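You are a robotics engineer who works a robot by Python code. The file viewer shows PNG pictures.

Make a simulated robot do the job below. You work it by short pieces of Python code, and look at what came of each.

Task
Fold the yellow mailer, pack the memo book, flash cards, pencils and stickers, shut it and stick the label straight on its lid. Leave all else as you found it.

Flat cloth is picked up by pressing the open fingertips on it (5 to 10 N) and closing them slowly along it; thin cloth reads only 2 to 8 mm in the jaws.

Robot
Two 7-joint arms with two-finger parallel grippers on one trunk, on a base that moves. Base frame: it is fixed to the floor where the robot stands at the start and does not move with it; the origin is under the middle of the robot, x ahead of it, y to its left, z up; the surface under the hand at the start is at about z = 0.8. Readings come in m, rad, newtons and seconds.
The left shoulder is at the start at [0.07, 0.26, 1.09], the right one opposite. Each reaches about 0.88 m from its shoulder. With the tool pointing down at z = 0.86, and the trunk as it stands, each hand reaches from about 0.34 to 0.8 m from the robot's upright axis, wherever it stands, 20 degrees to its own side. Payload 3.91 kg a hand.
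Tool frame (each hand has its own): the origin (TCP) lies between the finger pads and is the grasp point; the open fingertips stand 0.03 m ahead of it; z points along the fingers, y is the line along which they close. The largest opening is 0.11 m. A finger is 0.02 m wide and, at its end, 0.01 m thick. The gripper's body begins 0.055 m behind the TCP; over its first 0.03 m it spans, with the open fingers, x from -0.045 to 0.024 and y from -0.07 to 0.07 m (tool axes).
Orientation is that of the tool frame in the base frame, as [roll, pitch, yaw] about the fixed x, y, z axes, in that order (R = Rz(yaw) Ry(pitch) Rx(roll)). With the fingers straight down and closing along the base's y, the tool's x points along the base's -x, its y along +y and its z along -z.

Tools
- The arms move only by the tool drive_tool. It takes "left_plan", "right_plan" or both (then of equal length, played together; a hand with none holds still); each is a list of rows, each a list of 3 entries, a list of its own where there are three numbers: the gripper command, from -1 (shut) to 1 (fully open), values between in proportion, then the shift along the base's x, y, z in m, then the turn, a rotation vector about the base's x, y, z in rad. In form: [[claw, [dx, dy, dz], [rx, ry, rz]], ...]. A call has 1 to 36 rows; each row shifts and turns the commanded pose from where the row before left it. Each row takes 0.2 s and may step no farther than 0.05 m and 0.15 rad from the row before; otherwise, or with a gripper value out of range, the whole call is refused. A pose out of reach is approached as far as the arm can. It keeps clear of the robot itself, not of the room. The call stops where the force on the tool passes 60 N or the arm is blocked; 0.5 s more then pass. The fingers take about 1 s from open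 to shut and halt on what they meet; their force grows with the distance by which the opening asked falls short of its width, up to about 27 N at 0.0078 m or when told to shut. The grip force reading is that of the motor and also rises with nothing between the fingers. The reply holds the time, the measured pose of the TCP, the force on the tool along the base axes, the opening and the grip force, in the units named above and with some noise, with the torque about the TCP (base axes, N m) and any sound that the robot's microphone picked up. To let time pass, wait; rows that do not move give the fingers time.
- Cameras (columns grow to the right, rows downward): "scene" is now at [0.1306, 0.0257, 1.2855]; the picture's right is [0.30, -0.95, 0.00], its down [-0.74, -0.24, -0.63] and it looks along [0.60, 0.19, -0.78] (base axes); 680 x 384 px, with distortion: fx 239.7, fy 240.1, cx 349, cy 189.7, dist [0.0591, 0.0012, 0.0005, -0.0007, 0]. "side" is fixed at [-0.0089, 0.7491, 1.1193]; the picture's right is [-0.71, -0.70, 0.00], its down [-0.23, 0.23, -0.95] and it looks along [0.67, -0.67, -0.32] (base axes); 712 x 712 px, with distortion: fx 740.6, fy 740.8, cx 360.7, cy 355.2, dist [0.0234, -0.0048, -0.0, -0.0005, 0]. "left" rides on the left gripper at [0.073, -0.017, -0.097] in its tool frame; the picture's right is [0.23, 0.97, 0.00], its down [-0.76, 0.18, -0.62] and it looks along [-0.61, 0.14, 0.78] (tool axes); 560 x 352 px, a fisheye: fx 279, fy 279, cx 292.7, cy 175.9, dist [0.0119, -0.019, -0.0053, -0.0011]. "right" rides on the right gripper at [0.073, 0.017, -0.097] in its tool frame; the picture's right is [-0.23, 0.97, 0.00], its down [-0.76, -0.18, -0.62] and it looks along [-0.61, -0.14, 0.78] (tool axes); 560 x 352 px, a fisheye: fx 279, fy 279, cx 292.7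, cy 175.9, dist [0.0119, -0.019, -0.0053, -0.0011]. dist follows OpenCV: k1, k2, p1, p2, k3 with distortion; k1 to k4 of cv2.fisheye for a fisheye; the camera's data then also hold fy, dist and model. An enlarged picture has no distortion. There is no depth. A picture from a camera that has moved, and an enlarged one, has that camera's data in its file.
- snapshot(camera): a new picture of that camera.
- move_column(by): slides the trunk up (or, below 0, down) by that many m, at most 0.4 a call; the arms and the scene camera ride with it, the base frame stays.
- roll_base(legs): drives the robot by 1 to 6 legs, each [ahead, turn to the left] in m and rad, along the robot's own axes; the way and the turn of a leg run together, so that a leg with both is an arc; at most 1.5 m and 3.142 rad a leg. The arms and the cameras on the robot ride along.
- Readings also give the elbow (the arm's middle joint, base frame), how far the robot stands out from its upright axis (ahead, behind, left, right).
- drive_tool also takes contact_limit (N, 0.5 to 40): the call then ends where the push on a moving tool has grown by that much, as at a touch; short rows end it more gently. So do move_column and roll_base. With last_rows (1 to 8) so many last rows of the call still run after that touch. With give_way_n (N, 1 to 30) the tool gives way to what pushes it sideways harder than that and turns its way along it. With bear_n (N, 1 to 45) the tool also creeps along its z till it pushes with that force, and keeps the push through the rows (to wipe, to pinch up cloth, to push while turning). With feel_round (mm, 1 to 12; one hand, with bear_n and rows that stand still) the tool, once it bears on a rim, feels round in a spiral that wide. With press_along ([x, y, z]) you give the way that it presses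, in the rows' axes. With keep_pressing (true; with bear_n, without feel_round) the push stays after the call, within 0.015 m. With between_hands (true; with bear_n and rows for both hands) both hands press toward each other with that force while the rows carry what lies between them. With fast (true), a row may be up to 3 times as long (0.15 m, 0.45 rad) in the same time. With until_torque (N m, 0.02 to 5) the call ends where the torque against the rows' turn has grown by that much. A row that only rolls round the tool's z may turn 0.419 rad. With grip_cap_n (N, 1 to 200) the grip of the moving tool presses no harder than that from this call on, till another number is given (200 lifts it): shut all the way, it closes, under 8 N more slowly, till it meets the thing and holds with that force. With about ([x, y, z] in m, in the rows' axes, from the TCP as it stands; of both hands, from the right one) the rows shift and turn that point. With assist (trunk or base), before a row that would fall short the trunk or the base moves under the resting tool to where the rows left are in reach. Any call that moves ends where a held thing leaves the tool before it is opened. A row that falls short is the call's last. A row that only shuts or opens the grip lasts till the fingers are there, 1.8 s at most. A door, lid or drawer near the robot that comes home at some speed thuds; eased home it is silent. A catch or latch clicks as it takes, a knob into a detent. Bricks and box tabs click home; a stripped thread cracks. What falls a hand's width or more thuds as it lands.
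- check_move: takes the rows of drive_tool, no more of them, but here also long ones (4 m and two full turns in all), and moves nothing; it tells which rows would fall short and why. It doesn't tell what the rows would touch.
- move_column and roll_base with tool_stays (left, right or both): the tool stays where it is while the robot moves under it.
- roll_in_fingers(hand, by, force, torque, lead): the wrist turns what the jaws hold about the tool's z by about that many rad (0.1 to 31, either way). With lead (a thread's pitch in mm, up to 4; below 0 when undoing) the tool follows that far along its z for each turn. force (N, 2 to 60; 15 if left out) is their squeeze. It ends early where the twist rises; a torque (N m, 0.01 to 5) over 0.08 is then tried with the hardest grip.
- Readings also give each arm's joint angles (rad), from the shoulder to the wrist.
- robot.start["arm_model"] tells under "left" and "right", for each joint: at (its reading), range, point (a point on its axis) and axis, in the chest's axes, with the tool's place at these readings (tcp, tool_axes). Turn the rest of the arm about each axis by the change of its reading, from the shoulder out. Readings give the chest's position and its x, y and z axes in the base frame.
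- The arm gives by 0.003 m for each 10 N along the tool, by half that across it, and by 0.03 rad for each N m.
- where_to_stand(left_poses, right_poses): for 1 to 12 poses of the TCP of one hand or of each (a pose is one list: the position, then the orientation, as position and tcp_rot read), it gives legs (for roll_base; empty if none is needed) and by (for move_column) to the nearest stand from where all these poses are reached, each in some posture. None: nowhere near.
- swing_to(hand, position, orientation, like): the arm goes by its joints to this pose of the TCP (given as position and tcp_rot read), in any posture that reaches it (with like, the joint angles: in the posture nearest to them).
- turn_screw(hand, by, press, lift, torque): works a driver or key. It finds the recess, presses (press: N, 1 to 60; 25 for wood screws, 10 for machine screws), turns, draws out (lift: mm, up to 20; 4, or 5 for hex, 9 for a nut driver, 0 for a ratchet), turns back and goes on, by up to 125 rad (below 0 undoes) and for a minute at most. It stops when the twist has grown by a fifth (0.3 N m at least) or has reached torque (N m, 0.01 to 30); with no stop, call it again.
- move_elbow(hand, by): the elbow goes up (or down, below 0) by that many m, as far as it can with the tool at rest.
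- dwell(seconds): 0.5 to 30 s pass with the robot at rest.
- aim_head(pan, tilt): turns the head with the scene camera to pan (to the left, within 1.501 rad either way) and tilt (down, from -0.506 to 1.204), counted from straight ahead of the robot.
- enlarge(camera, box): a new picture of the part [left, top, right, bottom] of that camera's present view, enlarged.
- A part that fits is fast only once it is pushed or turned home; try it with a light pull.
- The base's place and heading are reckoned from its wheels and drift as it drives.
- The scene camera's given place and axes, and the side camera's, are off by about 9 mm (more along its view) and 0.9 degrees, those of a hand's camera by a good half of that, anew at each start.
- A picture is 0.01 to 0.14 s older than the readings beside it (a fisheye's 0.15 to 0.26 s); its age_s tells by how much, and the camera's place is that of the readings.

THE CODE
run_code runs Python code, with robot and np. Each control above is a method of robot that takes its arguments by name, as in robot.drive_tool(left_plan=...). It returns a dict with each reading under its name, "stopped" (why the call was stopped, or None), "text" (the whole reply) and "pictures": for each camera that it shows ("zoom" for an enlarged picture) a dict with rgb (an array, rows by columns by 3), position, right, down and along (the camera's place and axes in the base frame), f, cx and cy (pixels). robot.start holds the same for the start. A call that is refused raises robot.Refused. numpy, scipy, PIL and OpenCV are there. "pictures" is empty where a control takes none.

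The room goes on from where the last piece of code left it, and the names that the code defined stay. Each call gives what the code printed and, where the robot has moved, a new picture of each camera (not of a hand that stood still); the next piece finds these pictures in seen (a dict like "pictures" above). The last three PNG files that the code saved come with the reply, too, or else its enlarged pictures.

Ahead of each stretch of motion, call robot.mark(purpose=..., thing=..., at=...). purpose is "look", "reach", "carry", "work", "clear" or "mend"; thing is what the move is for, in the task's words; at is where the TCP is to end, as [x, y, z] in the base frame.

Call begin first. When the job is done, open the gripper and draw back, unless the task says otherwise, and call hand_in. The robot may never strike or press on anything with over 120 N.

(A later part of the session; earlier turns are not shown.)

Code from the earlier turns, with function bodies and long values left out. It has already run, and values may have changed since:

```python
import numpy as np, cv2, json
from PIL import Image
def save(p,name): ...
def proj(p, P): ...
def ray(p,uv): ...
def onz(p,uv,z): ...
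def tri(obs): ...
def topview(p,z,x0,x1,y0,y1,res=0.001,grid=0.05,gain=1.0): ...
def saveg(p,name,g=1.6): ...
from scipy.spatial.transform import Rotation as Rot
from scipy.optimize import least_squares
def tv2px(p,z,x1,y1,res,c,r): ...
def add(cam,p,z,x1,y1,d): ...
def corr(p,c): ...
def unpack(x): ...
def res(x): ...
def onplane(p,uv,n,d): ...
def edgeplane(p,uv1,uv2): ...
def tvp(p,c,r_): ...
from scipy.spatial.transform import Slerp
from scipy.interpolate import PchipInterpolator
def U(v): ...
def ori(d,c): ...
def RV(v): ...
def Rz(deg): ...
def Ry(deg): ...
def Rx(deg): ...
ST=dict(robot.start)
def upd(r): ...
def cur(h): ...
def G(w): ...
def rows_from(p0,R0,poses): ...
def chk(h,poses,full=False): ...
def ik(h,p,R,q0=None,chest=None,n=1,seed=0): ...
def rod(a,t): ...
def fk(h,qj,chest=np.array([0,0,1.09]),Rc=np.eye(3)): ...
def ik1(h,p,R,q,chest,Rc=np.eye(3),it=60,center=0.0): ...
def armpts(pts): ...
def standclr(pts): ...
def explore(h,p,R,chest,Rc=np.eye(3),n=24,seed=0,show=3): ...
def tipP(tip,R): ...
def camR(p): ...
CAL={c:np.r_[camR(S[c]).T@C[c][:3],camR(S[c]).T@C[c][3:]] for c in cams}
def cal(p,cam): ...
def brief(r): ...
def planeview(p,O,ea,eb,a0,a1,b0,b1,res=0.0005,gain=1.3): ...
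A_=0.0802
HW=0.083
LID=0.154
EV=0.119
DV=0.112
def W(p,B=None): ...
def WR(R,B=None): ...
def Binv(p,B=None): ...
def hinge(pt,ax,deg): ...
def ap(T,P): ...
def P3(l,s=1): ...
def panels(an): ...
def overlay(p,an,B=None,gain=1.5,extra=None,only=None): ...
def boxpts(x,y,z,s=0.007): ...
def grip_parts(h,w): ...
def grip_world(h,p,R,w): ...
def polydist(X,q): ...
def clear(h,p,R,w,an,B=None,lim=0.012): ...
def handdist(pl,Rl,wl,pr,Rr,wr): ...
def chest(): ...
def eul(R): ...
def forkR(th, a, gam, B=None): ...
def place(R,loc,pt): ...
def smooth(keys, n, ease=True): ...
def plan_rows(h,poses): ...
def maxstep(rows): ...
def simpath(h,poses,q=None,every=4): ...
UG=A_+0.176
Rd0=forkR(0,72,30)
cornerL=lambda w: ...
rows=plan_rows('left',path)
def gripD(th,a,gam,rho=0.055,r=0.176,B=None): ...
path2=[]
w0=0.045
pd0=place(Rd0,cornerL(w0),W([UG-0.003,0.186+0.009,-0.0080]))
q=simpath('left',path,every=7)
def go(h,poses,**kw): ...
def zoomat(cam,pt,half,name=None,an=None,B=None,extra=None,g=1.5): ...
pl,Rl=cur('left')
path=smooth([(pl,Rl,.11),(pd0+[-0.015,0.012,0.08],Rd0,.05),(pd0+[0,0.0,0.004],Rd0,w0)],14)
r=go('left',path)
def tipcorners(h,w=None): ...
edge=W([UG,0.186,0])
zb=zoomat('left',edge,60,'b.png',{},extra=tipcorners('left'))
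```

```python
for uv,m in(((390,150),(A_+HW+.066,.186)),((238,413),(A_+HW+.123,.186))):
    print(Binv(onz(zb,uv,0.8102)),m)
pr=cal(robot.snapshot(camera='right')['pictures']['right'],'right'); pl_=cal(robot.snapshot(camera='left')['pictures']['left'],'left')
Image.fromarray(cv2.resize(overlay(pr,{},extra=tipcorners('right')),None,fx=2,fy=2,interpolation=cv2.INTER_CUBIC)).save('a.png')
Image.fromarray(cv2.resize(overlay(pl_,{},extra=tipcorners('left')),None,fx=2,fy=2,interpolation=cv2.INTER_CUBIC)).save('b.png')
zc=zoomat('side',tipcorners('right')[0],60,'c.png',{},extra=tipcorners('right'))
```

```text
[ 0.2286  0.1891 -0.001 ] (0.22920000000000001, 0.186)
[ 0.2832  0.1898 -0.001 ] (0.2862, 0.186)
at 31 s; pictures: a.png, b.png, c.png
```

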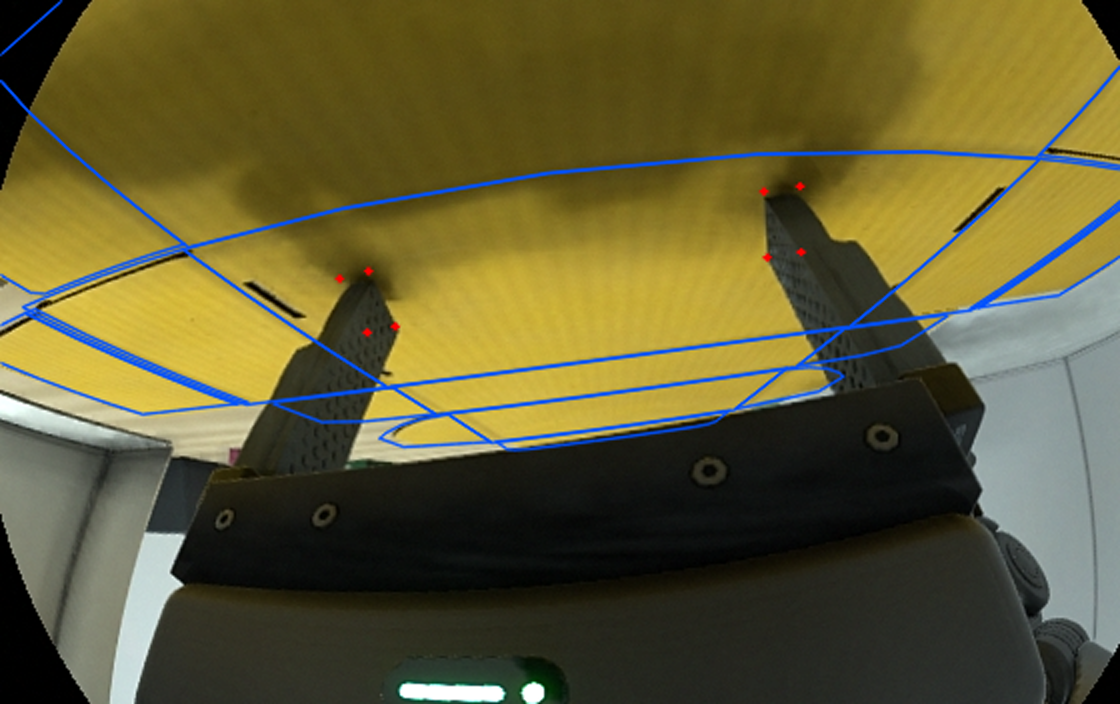

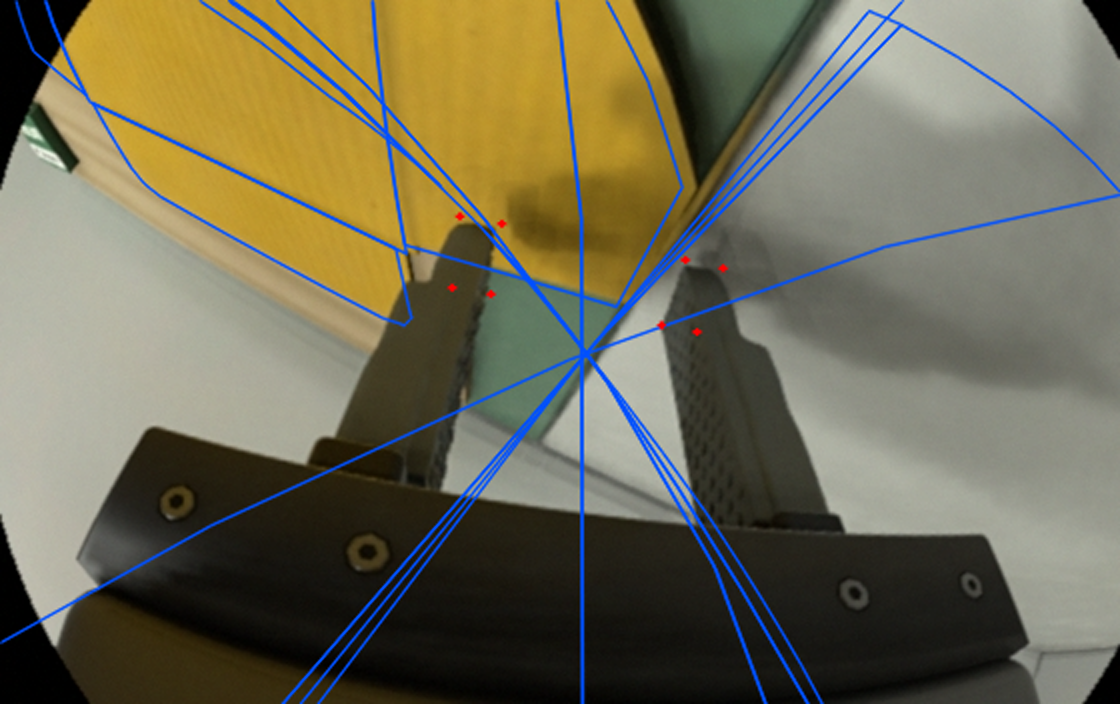

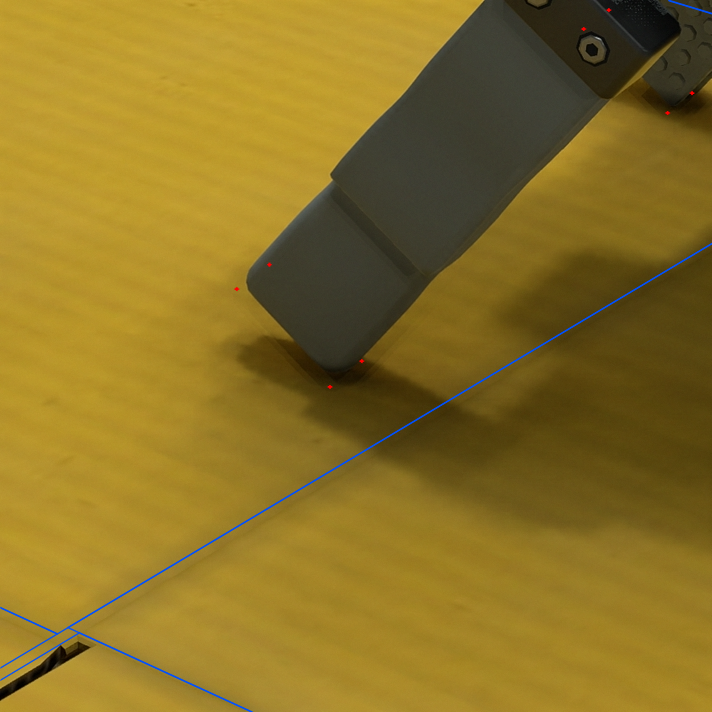

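```python
BOX=dict(O=np.array([0.4090,0.2504,0.8112]),R=Rz(1.8))
_proj=proj
def overlay(p,an,B=None,gain=1.5,extra=None,only=None):
    im=np.clip(p['rgb']*gain,0,255).astype(np.uint8).copy(); Q,_=panels(an)
    for k,q in Q.items():
        if only and k not in only: continue
        q=W(q,B); pts=np.vstack([np.linspace(q[i],q[(i+1)%len(q)],8) for i in range(len(q))])
        d=pts-p['position']; ok=(d@p['along'])/np.linalg.norm(d,axis=1)>0.3; uv=proj(p,pts)
        for i in range(len(pts)-1):
            if ok[i] and ok[i+1]: cv2.line(im,tuple(int(a) for a in np.round(uv[i]*16)),tuple(int(a) for a in np.round(uv[i+1]*16)),(0,80,255),1,cv2.LINE_AA,4)
    if extra is not None:
        for uv in proj(p,extra): cv2.circle(im,(int(round(uv[0]*16)),int(round(uv[1]*16))),24,(255,0,0),-1,cv2.LINE_AA,4)
    return im
def sd(a): return np.sin(np.radians(a))
def cd(a): return np.cos(np.radians(a))
def liftD(psi,a,s,inter,w=w0,gam=30):
    E=np.array([UG-0.003,DV+0.074*cd(psi)+0.003*sd(psi),0.074*sd(psi)-0.003*cd(psi)])
    c=E+s*np.array([0,-cd(a),-sd(a)])+[0,-inter,0]; R=forkR(0,a,gam)
    return place(R,cornerL(w),W(c)),R,w
keys=[liftD(-1,72,.0045,-.004),liftD(-1,72,.0045,-.001),liftD(-1,72,.0045,.0015),liftD(1,71,.0045,.002),liftD(4,68,.0048,.002),liftD(7,64,.005,.002),liftD(10,60,.0055,.002),liftD(13,56,.0065,.0018),liftD(16,52,.008,.0015),liftD(19,48,.010,.001),liftD(21,45,.013,.0005),liftD(22,43,.015,0)]
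print(clear('left',*keys[-1],dict(dL=22)))
robot.mark(purpose='work',thing='yellow mailer back wall',at=[float(a) for a in keys[-1][0]])
r=go('left',keys)
za=zoomat('side',W([0.22,0.1,0.02]),130,'a.png',dict(dL=22))
```

```text
{'f+:dL': 3, 'f+:z': 19}
stopped: None
left [0.6479 0.4364 0.863 ] err mm [-2.2  0.3 -0.5] rot err [-0.1  0.2  0.3] open 0.0453 gf 0.9
   left F [-0.1, 2.6, -1.3]  T [0.11, 0.0, 0.01] q [1.265, 0.663, -1.78, 0.906, -0.25, 0.506, 2.36] elb [0.2814, 0.5859, 1.129] 
   right F [1.6, -1.9, 19.5]  T [-0.04, -0.21, -0.08] q [0.492, -0.119, -1.056, 1.735, -0.757, -1.749, 1.67] elb [0.1817, -0.0748, 0.9063] 20
at 34 s; pictures: scene, left, side, a.png
```

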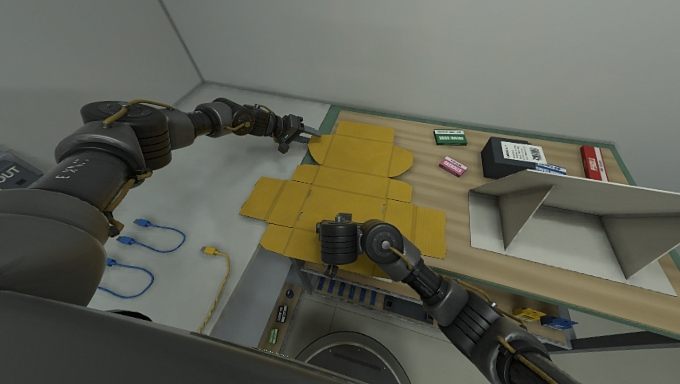

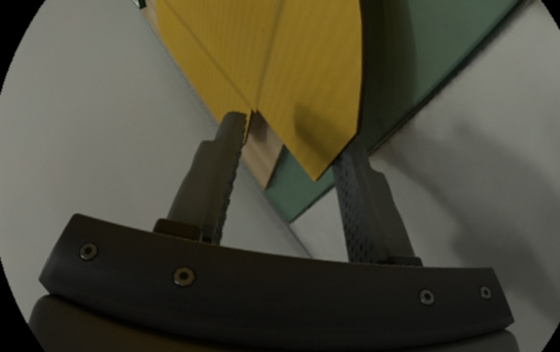

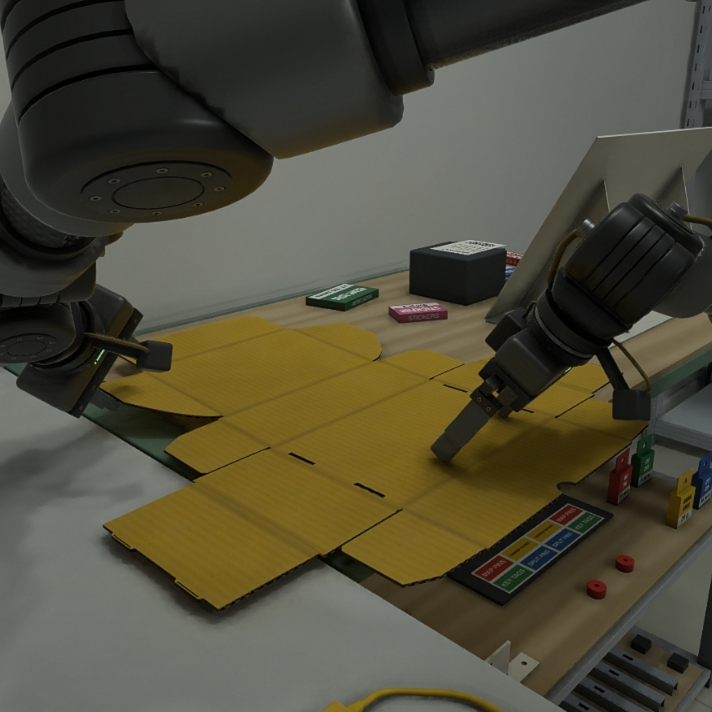

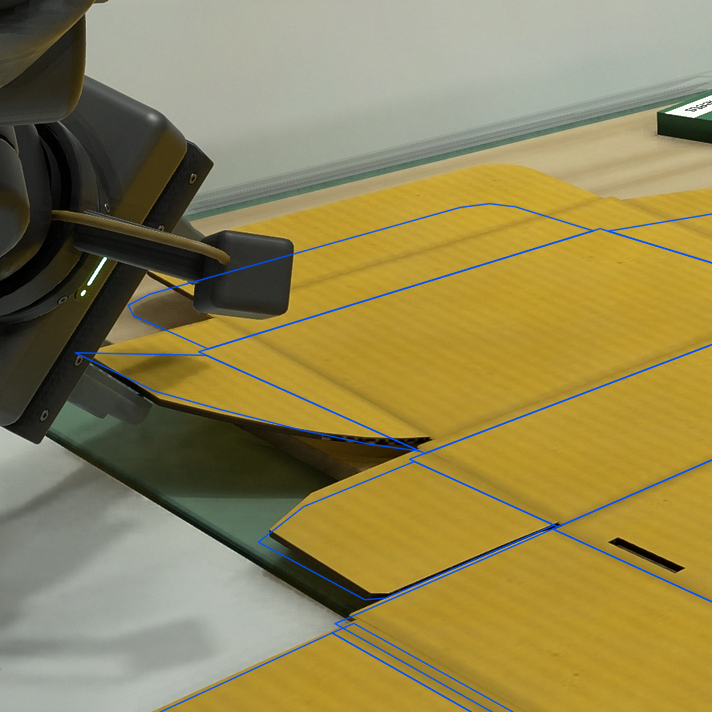

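```python
DRIFT=dict(R=Rz(0.4),c=np.array([0.4081,0.2483,0]),t=np.array([0.001,0.002,0]))
def cal(p,cam):
    Rm=camR(p); q=corr(p,np.r_[Rm@CAL[cam][:3],Rm@CAL[cam][3:]])
    if cam=='side':
        q['position']=DRIFT['R']@(q['position']-DRIFT['c'])+DRIFT['c']+DRIFT['t']
        for k in('right','down','along'): q[k]=DRIFT['R']@q[k]
    return q
def insD(th,af,a,s,w,gam=30,r=0.176):
    _,T=panels(dict(B=th,dL=af)); E=W(ap(T['dL'],[A_+r-0.008,DV+0.074,-0.003]))
    R=forkR(th,a,gam); return place(R,[0.0,w/2,0.03-s],E),R,w
pl,Rl=cur('left')
keys=[(pl,Rl,.045),insD(7,11,34,.024,.04),insD(10,12,24,.038,.028),insD(14,13,15,.048,.012),insD(17,13,13,.050,.004)]
for k,an in zip(keys[1:],[dict(B=7,dL=11),dict(B=10,dL=12),dict(B=14,dL=13),dict(B=17,dL=13)]): print(k[0],clear('left',*k,an))
path=smooth(keys,12); path+=[(path[-1][0],path[-1][1],.001)]*2
print(chk('left',[(p,R,0) for p,R,w in path]))
robot.mark(purpose='work',thing='yellow mailer back wall',at=[float(a) for a in keys[-1][0]])
r=go('left',path)
za=zoomat('side',W([0.2,0.05,0.04]),170,'a.png',dict(B=17,dL=13)); zb=zoomat('scene',W([0.18,0.05,0.04]),100,'b.png',dict(B=17,dL=13))
```

```text
[0.6435 0.4362 0.8617] {'f+:dL': 3, 'body:z': 18}
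[0.6491 0.431  0.8631] {'f+:dL': 3, 'body:z': 6}
[0.6518 0.4263 0.869 ] {'f+:dL': 3, 'f-:dL': 7, 'body:z': 1}
[0.6506 0.4255 0.8745] {'f+:dL': 3, 'f-:dL': 1, 'body:z': 3}
every row is in reach
stopped: None
left [0.6511 0.4263 0.8725] err mm [ 0.5  0.8 -2. ] rot err [ 0.1 -0.5 -0.2] open 0.0024 gf 27.1
   left F [2.2, 1.3, 0.0] [2.4, 1.73, -0.24] T [0.13, -0.17, -0.02] q [0.995, 0.382, -1.29, 0.194, -0.03, 1.243, 2.204] elb [0.2945, 0.4915, 1.033] 
   right F [0.5, -0.7, 20.4] [1.02, -1.41, 19.84] T [0.0, -0.19, -0.13] q [0.489, -0.122, -1.049, 1.738, -0.757, -1.758, 1.663] elb [0.1779, -0.0718, 0.9036] 20
at 37 s; pictures: scene, left, side, a.png, b.png
```

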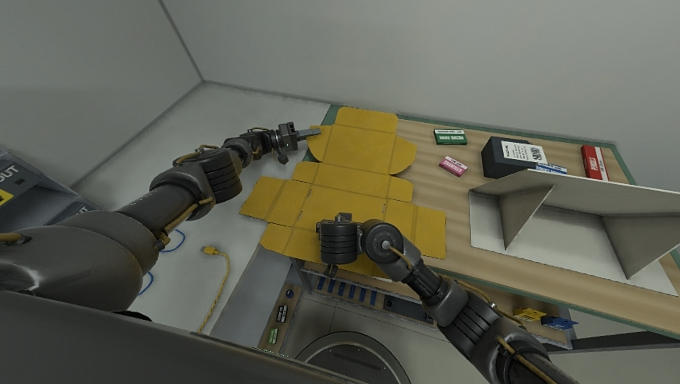

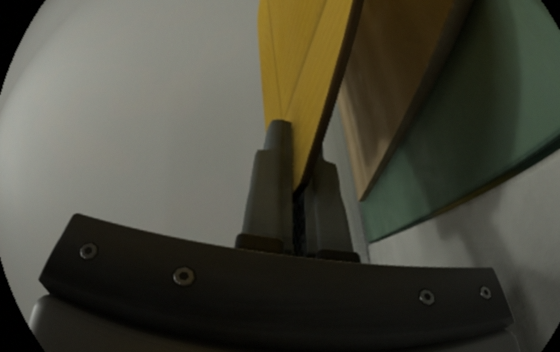

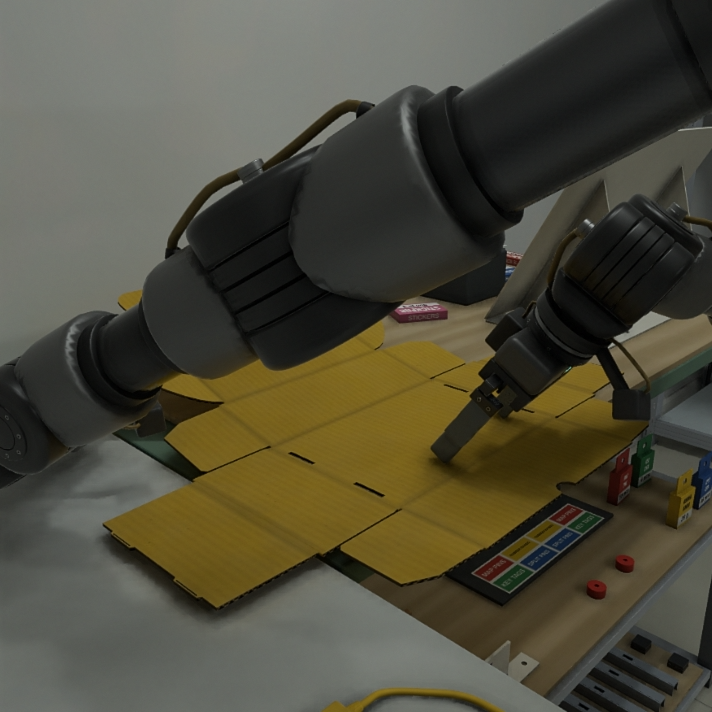

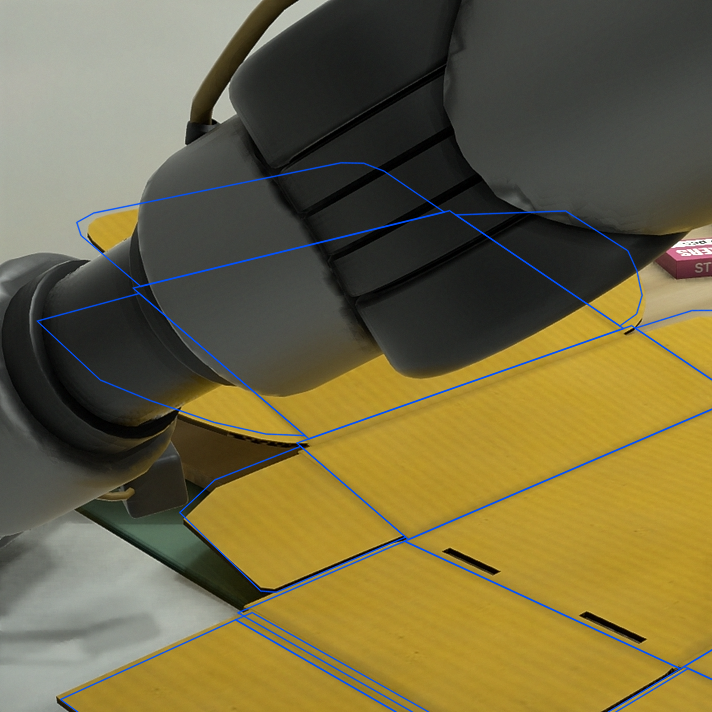

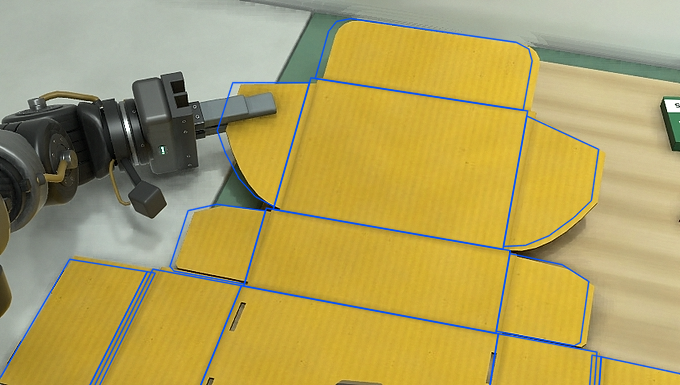

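```python
BOX=dict(O=np.array([0.4090,0.2500,0.8112]),R=Rz(1.3))
ths=[20,25,31,38,45,52,59,66,73,80,87,94,100,106,111,115]
path=[]
for th in ths:
    a=np.interp(th,[17,50],[13,0]); gam=np.interp(th,[30,110],[30,4]); p,R=gripD(th,a,gam,rho=0.056,r=np.interp(th,[17,110],[0.171,0.176])); path.append((p,R,0.0055))
print(path[0][0],cur('left')[0]); print([clear('left',*k,dict(B=th)).get('body:z') for k,th in zip(path,ths)])
print(chk('left',[(p,R,0) for p,R,w in path])); print(clear('right',*cur('right'),.11,dict(B=118)))
path+=[path[-1]]*4
robot.mark(purpose='work',thing='yellow mailer back wall',at=[float(a) for a in path[-1][0]])
r=go('left',path)
za=zoomat('side',W([0.02,0.03,0.11]),250,'a.png',dict(B=115)); zb=zoomat('scene',W([0.0,0.05,0.12]),150,'b.png',dict(B=115))
```

```text
[0.6428 0.4225 0.8791] [0.6511 0.4263 0.8725]
[5, 9, 16, None, None, None, None, None, None, None, None, None, None, None, None, None]
left hand would fall short: row 5 (row 5: the arm is stretched; short by 0.007 m and 0.07 rad; another posture of the arm reaches the last pose; with assist the robot looks for a place from which the rows are in reach)
{'f+:base': 0, 'f+:z': 11, 'f-:base': 0, 'f-:z': 11}
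stopped: None
left [0.4126 0.417  0.9717] err mm [ 0.2 -1.1  0.4] rot err [-0.4  0.3  0.5] open 0.0047 gf 0.6
   left F [0.5, 0.9, 0.7] [0.54, 0.2, 1.43] T [-0.04, 0.0, 0.07] q [1.035, 1.059, -1.669, 1.447, 0.288, 1.225, 0.785] elb [0.1647, 0.6914, 1.1178] 
   right F [0.9, -2.1, 18.9] [0.91, -1.69, 19.78] T [-0.01, -0.22, -0.1] q [0.49, -0.12, -1.052, 1.737, -0.757, -1.754, 1.667] elb [0.183, -0.073, 0.9056] 20
at 41 s; pictures: scene, left, side, a.png, b.png
```

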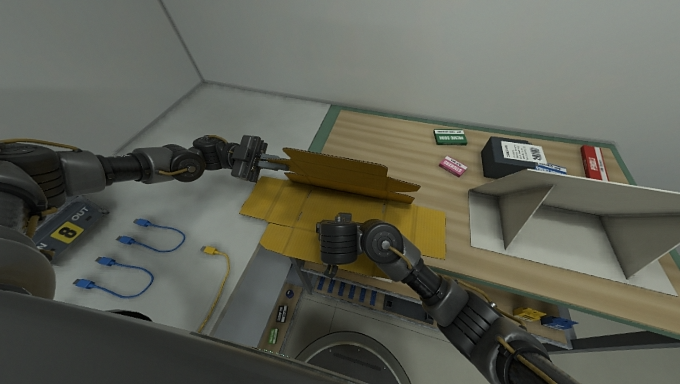

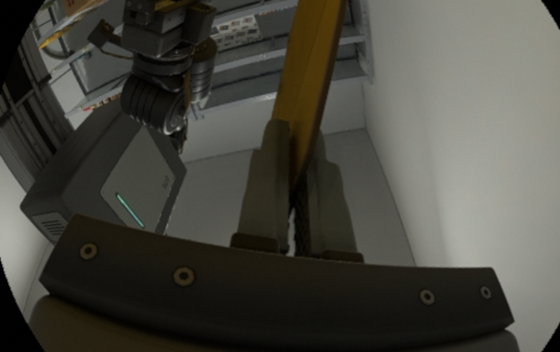

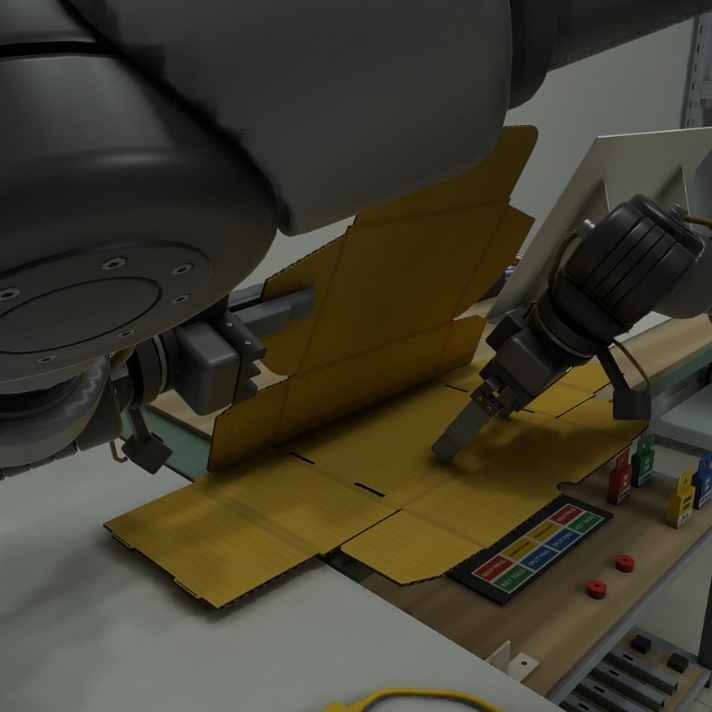

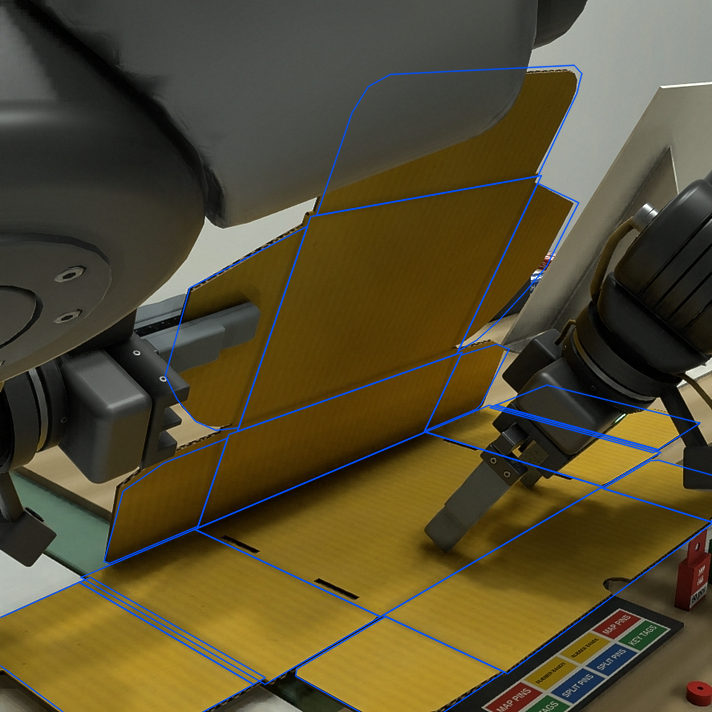

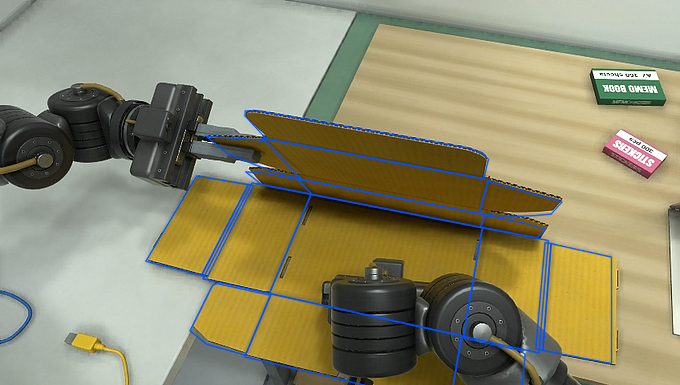

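```python
path=[]
for th,w in[(112,.015),(107,.035),(101,.055),(96,.075),(92,.09),(90,.10)]:
    p,R=gripD(th,0,4,rho=0.056); path.append((p,R,w))
path+=[path[-1]]*3
robot.mark(purpose='work',thing='yellow mailer back wall',at=[float(a) for a in path[-1][0]])
r=go('left',path)
za=zoomat('side',W([0.06,0.03,0.11]),250,'a.png',dict(B=90)); zb=zoomat('scene',W([0.06,0.05,0.12]),150,'b.png',dict(B=90))
```

```text
stopped: None
left [0.4876 0.4196 0.9868] err mm [ 0.7 -0.2 -0.4] rot err [-0.  -0.3 -0.7] open 0.0999 gf 0.3
   left F [-0.1, -0.2, -0.2] [0.35, 0.11, -0.42] T [-0.01, 0.05, 0.04] q [1.056, 0.906, -1.494, 1.168, 0.065, 1.346, 1.176] elb [0.2075, 0.6547, 1.1019] 
   right F [0.3, -1.8, 19.0] [0.6, -1.61, 19.46] T [0.02, -0.18, -0.15] q [0.49, -0.12, -1.052, 1.737, -0.757, -1.754, 1.665] elb [0.183, -0.073, 0.9056] 20
at 43 s; pictures: scene, left, side, a.png, b.png
```

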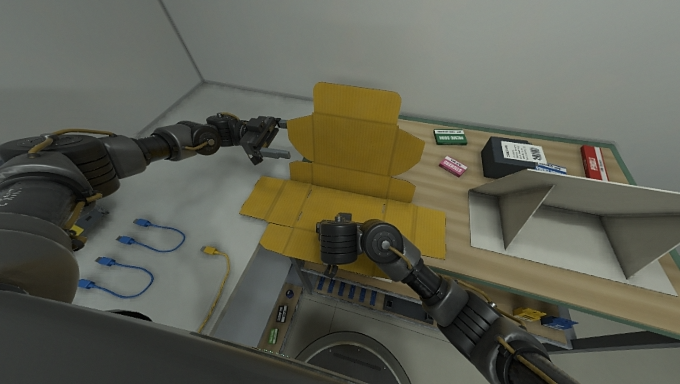

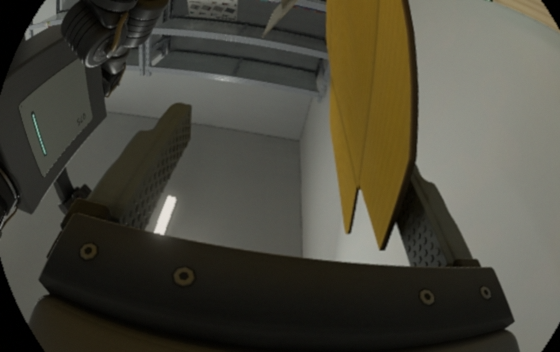

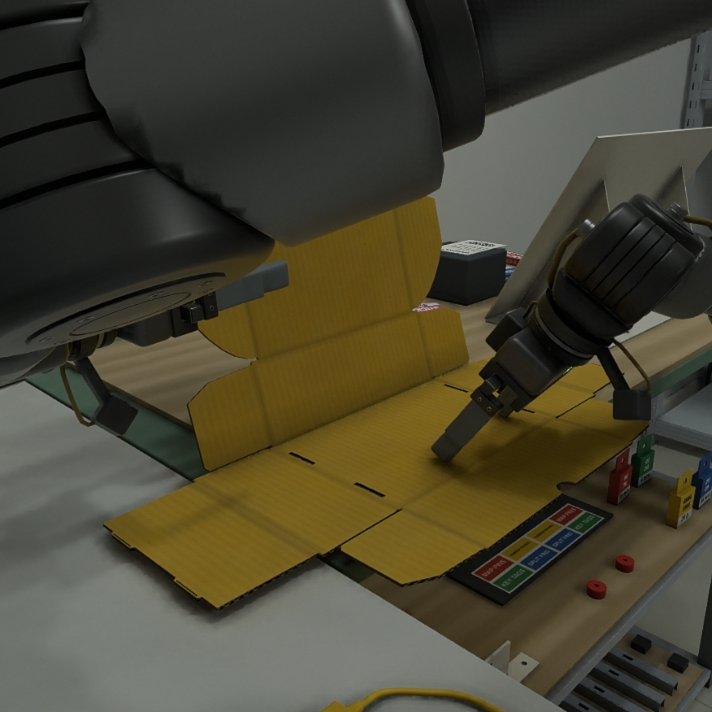

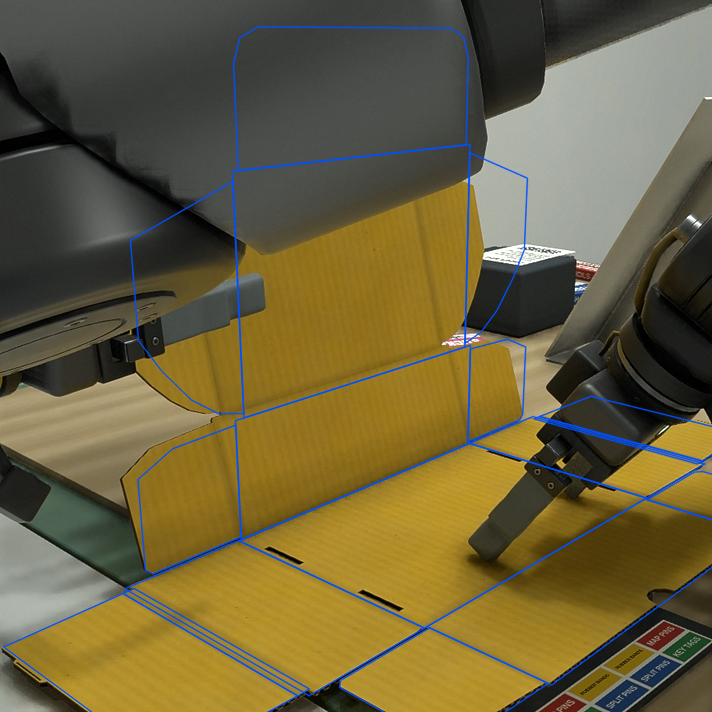

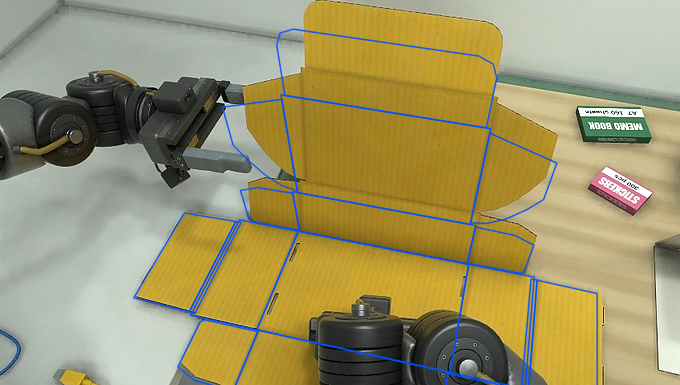

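```python
def fitan(obs,an0,free,B=None,freeB=False,verbose=True):
    # obs: (pic, panel, flat point (u,v[,h]), pixel)
    B=B or BOX
    def mk(x):
        an=dict(an0); an.update({k:x[i] for i,k in enumerate(free)}); Bn=B
        if freeB: Bn=dict(O=B['O']+[x[-3]/1000,x[-2]/1000,0],R=Rz(x[-1])@B['R'])
        return an,Bn
    def f(x):
        an,Bn=mk(x); _,T=panels(an); r=[]
        for p,k,pt,uv in obs:
            X=W(ap(T[k],list(pt)+[0]*(3-len(pt))),Bn); r+=list(np.cross(X-p['position'],ray(p,uv))*1000)
        return np.r_[r,0.003*(x-x0)]
    x0=np.array([an0.get(k,0.) for k in free]+([0,0,0] if freeB else []),float)
    o=least_squares(f,x0); an,Bn=mk(o.x)
    if verbose: print({k:round(float(an[k]),1) for k in free},o.x[-3:].round(1) if freeB else '','res',np.linalg.norm(o.fun[:3*len(obs)].reshape(-1,3),axis=1).round(1))
    return an,Bn
U1=A_+HW; U2=U1+LID
an,_=fitan([(zb,'lid',(U2,DV),(301,67)),(zb,'lid',(U2,-DV),(497,97)),(zb,'dR',(U1+.123,-.186),(557,134)),(zb,'dL',(U1+.123,.186),(244,86)),(za,'B',(U1,EV),(212,417)),(za,'B',(U1,-EV),(455,347)),(za,'eBL',(A_+.066,.194),(120,478))],dict(B=76),['B','lid','dL','dR','eBL'])
r=upd(robot.dwell(seconds=3)); print(r['left_mean force'] if 'left_mean force' in r else r['text'])
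p,R=cur('left'); zl=zoomat('left',p+R@[0,0.05,0.01],70,'a.png',an,extra=tipcorners('left'))
zb=zoomat('scene',W([0.06,0.05,0.12]),150,'b.png',an)
```

```text
{'B': 77.4, 'lid': -4.5, 'dL': -0.1, 'dR': 0.7, 'eBL': -2.7}  res [0.9 1.6 0.2 4.1 3.2 3.9 1.9]
[0.58, -0.08, -0.29]
at 46 s; pictures: scene, side, a.png, b.png
```

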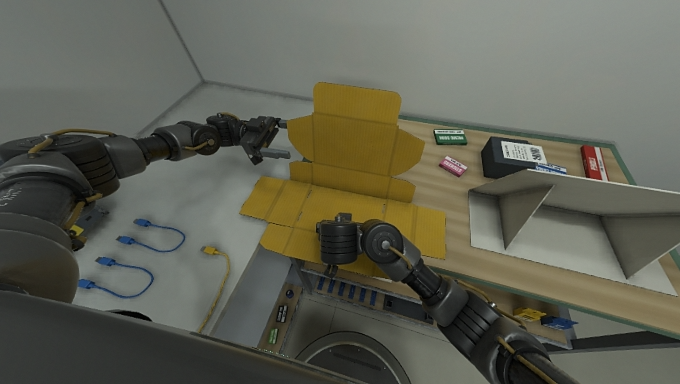

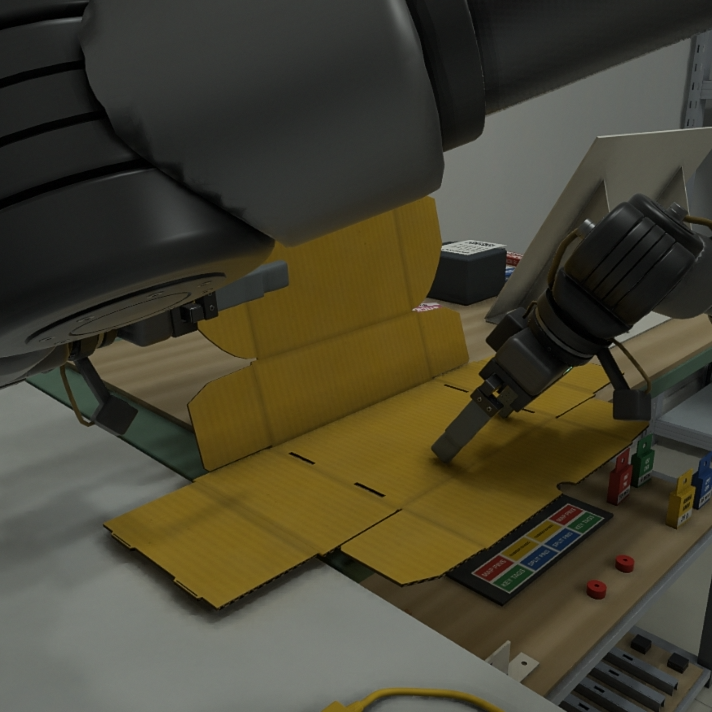

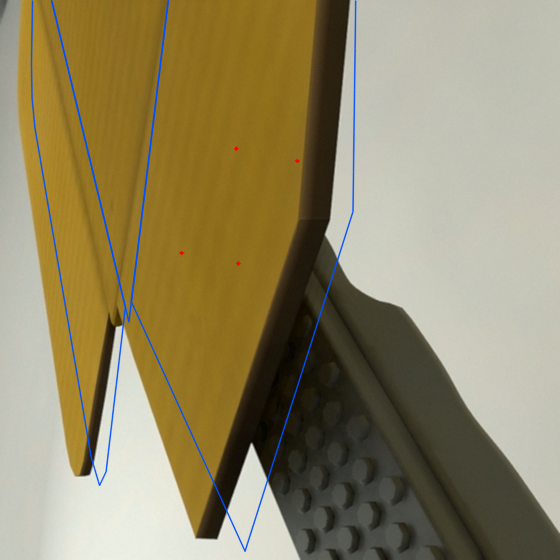

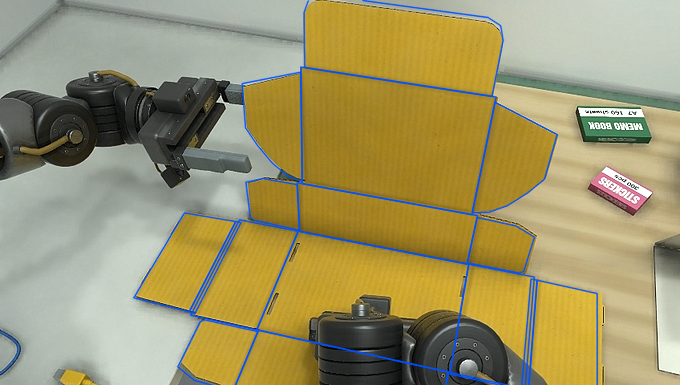

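```python
print(clear('right',*cur('right'),.11,dict(B=138),lim=0.02))
def fk_pose(thl,w,a=0,gam=4):
    # lid angle thl, resting on the rear finger
    th=thl+np.degrees(np.arctan((w/2-0.003)/0.18)); p,R=gripD(th,a,gam,rho=0.056); return p,R,w
path=[fk_pose(t,w) for t,w in[(79,.085),(86,.068),(94,.05),(102,.032),(110,.016),(117,.006),(124,.006),(130,.006),(135,.006),(138,.006)]]
print(clear('left',*path[-1],dict(B=138),lim=0.03)); print(chk('left',[(p,R,0) for p,R,w in path]))
robot.mark(purpose='work',thing='yellow mailer back wall',at=[float(a) for a in path[-1][0]])
r=go('left',path+[path[-1]]*10)
za=zoomat('side',W([0.0,0.03,0.11]),250,'a.png',dict(B=138))
path=[fk_pose(t,w) for t,w in[(134,.008),(127,.016),(119,.03),(110,.045),(101,.06),(92,.075),(84,.088),(78,.098),(75.4,.10)]]
r=go('left',path+[path[-1]]*12)
zb=zoomat('scene',W([0.06,0.05,0.12]),150,'b.png',an)
```

```text
{'f+:base': 0, 'f+:F': 14, 'f+:z': 11, 'f-:base': 0, 'f-:z': 11, 'body:lid': 0, 'body:tk': 13, 'body:dR': 11, 'wrist:lid': 3, 'wrist:tk': 0}
{'f+:lid': 26, 'f+:dL': 5, 'f-:lid': 25, 'f-:dL': 1, 'cam:iL': 12, 'cam:z': 23}
every row is in reach
stopped: None
left [0.3565 0.4196 0.931 ] err mm [0.9 2.8 0.9] rot err [-0.3  0.   0.7] open 0.008 gf 4.1
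   left F [2.6, 0.7, 2.3] [3.09, 0.98, 3.04] T [-0.13, 0.1, 0.16] q [1.014, 1.11, -1.834, 1.532, 0.36, 1.199, 0.271] elb [0.1437, 0.7003, 1.1171] 
   right F [1.2, -1.2, 20.5] [1.32, -1.45, 19.97] T [-0.01, -0.23, -0.13] q [0.49, -0.12, -1.052, 1.737, -0.757, -1.754, 1.667] elb [0.183, -0.073, 0.9056] 20
stopped: None
left [0.4862 0.4168 0.9858] err mm [-0.6 -3.  -1.4] rot err [-0.2  0.4 -0.6] open 0.0998 gf 0.9
   left F [-0.3, -0.6, -0.6] [0.17, 0.03, 0.08] T [-0.03, 0.0, 0.01] q [1.044, 0.906, -1.461, 1.18, -0.016, 1.335, 1.124] elb [0.2068, 0.6534, 1.101] 
   right F [0.3, -1.1, 19.0] [0.54, -1.5, 19.19] T [0.01, -0.2, -0.12] q [0.49, -0.12, -1.052, 1.737, -0.757, -1.754, 1.665] elb [0.183, -0.073, 0.9056] 20
at 55 s; pictures: scene, left, side, a.png, b.png
```

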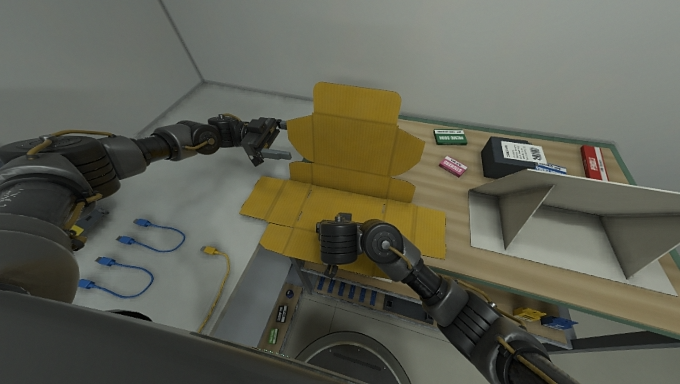

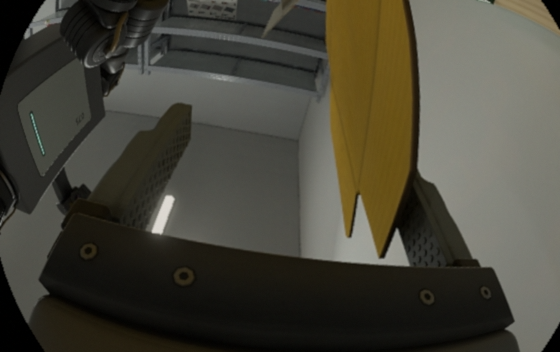

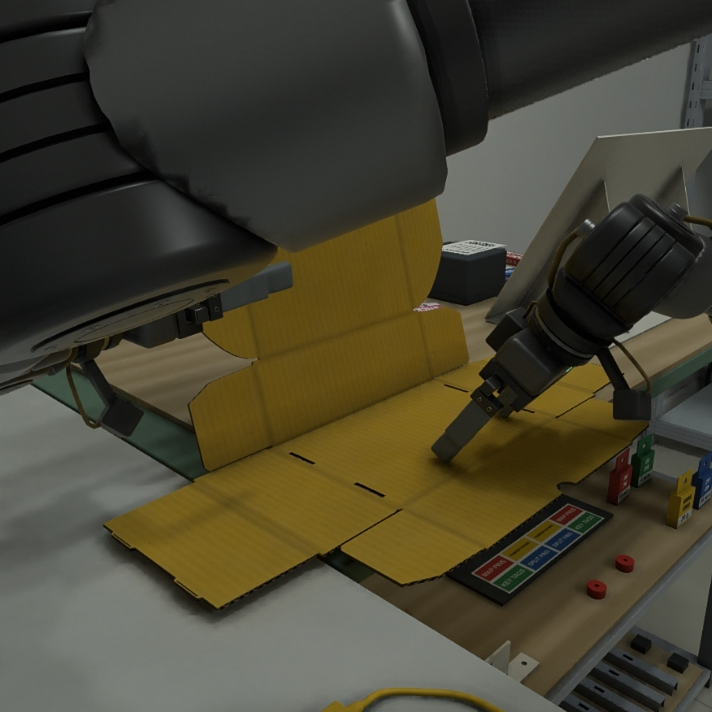

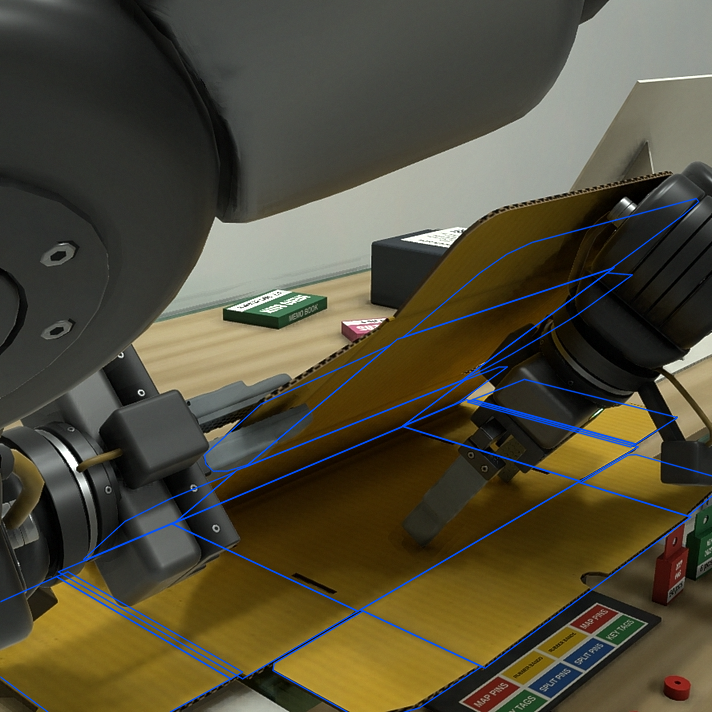

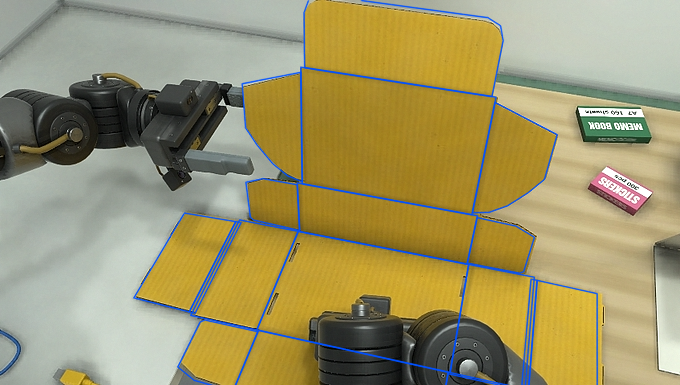

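```python
CMD={}
def sync(h): CMD[h]=cur(h)
def report(r,hs,tg):
    print('stopped:',r['stopped'])
    for h in hs:
        p,R=cur(h); print(h,p.round(4),'err mm',((p-tg[h][0])*1000).round(1),'rot err',np.degrees(Rot.from_matrix(R@tg[h][1].T).as_rotvec()).round(1),'open',r[h+'_opening'],'gf',r[h+'_gripper_force'])
    for k in('left','right'): print('  ',k,'F',r.get(k+'_mean force',r[k+'_ft_force']),'T',r[k+'_ft_torque'],'q',np.round(r[k+'_joint angles'],2),'elb',np.round(r[k+'_elbow'],2),r.get(k+'_still pressing with',''))
    ex=[l for l in r['text'].split('\n') if not any(l.startswith(s) for s in('clock','left','right','trunk','robot x','stands','chest','head','stopped'))]
    if ex: print(ex)
def go2(left=None,right=None,**kw):
    pl={h:list(v) for h,v in(('left',left),('right',right)) if v is not None}; n=max(len(v) for v in pl.values()); args={}
    for h,v in pl.items():
        v+=[v[-1]]*(n-len(v)); p0,R0=CMD.get(h) or cur(h)
        rows=rows_from(p0,R0,[(p,R,G(w)) for p,R,w in v]); ms=maxstep(rows); assert ms[0]<=0.05 and ms[1]<=0.15,(h,ms); args[h+'_plan']=rows
    r=upd(robot.drive_tool(**args,**kw)); report(r,pl,{h:v[-1] for h,v in pl.items()})
    for h,v in pl.items():
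        CMD[h]=(np.array(v[-1][0]),v[-1][1]) if (r['stopped'] is None and 'bear_n' not in kw and 'give_way_n' not in kw) else None
    return r
def go(h,poses,**kw): return go2(**{h:poses},**kw)
def chk2(left=None,right=None):
    pl={h:list(v) for h,v in(('left',left),('right',right)) if v is not None}; n=max(len(v) for v in pl.values()); args={}
    for h,v in pl.items():
        v+=[v[-1]]*(n-len(v)); p0,R0=CMD.get(h) or cur(h); args[h+'_plan']=rows_from(p0,R0,[(p,R,G(w)) for p,R,w in v])
    return robot.check_move(**args)['text']
sync('left')
pathA=[fk_pose(t,w) for t,w in[(79,.085),(86,.068),(94,.05),(102,.032),(110,.016),(117,.006),(123,.005),(127,.004)]]
pathA+=[(pathA[-1][0],pathA[-1][1],0.0)]
pr,Rr=cur('right'); pW=pr+np.array([-0.10,-0.185,0.05])
pathR=smooth([(pr+[0,0,-0.004],Rr,.11),(pr+[-0.035,-0.005,0.025],Rr,.10),(pr+[-0.08,-0.08,0.05],Rr,.06),(pW,Rr,.03)],10)
pathL=[pathA[-1]]*6+[gripD(t,a,4,rho=0.056)+(0.0,) for t,a in[(129,-1),(133,-4),(138,-8),(143,-12),(148,-16),(152,-19),(156,-21),(158,-22)]]
for t in(135,145,158): print(t,clear('right',pW,Rr,.03,dict(B=t),lim=0.05))
print(clear('left',*pathL[-1],dict(B=158,dL=-22),lim=0.03))
print(chk2(left=pathA[::2]+pathL[6::2]+pathL[-1:])); print(chk2(right=pathR)); simpath('right',pathR,every=5);
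```

```text
135 {}
145 {'body:tk': 39}
158 {'f+:dR': 36, 'f-:dR': 48, 'body:tk': 42}
{'f+:lid': 25, 'f+:dL': 2, 'f-:lid': 25, 'f-:dL': 2}
every row is in reach
right hand would fall short: row 7 (row 7: joint 6 at its end (1 is at the shoulder); short by 0.01 m and 0.0 rad; another posture of the arm reaches the last pose; with assist the robot looks for a place from which the rows are in reach)
4 e 0.011 [ 0.59  0.08 -1.43  2.18 -0.01 -2.01  1.32] elb [ 0.21 -0.14  0.91] wr [0.16 0.14 1.04] stand 0.27
5 e 0.024 [ 0.58  0.16 -1.44  2.27 -0.01 -2.01  1.33] elb [ 0.21 -0.17  0.91] wr [0.16 0.1  1.04] stand 0.27
6 e 0.027 [ 0.43  0.21 -1.27  2.35 -0.2  -2.01  1.33] elb [ 0.16 -0.19  0.89] wr [0.15 0.07 1.04] stand 0.30
9 e 0.000 [-0.08  0.03 -0.58  2.51 -0.76 -1.95  1.08] elb [-0.01 -0.14  0.85] wr [0.14 0.02 1.05] stand 0.31
at 55 s; pictures: scene, side
```

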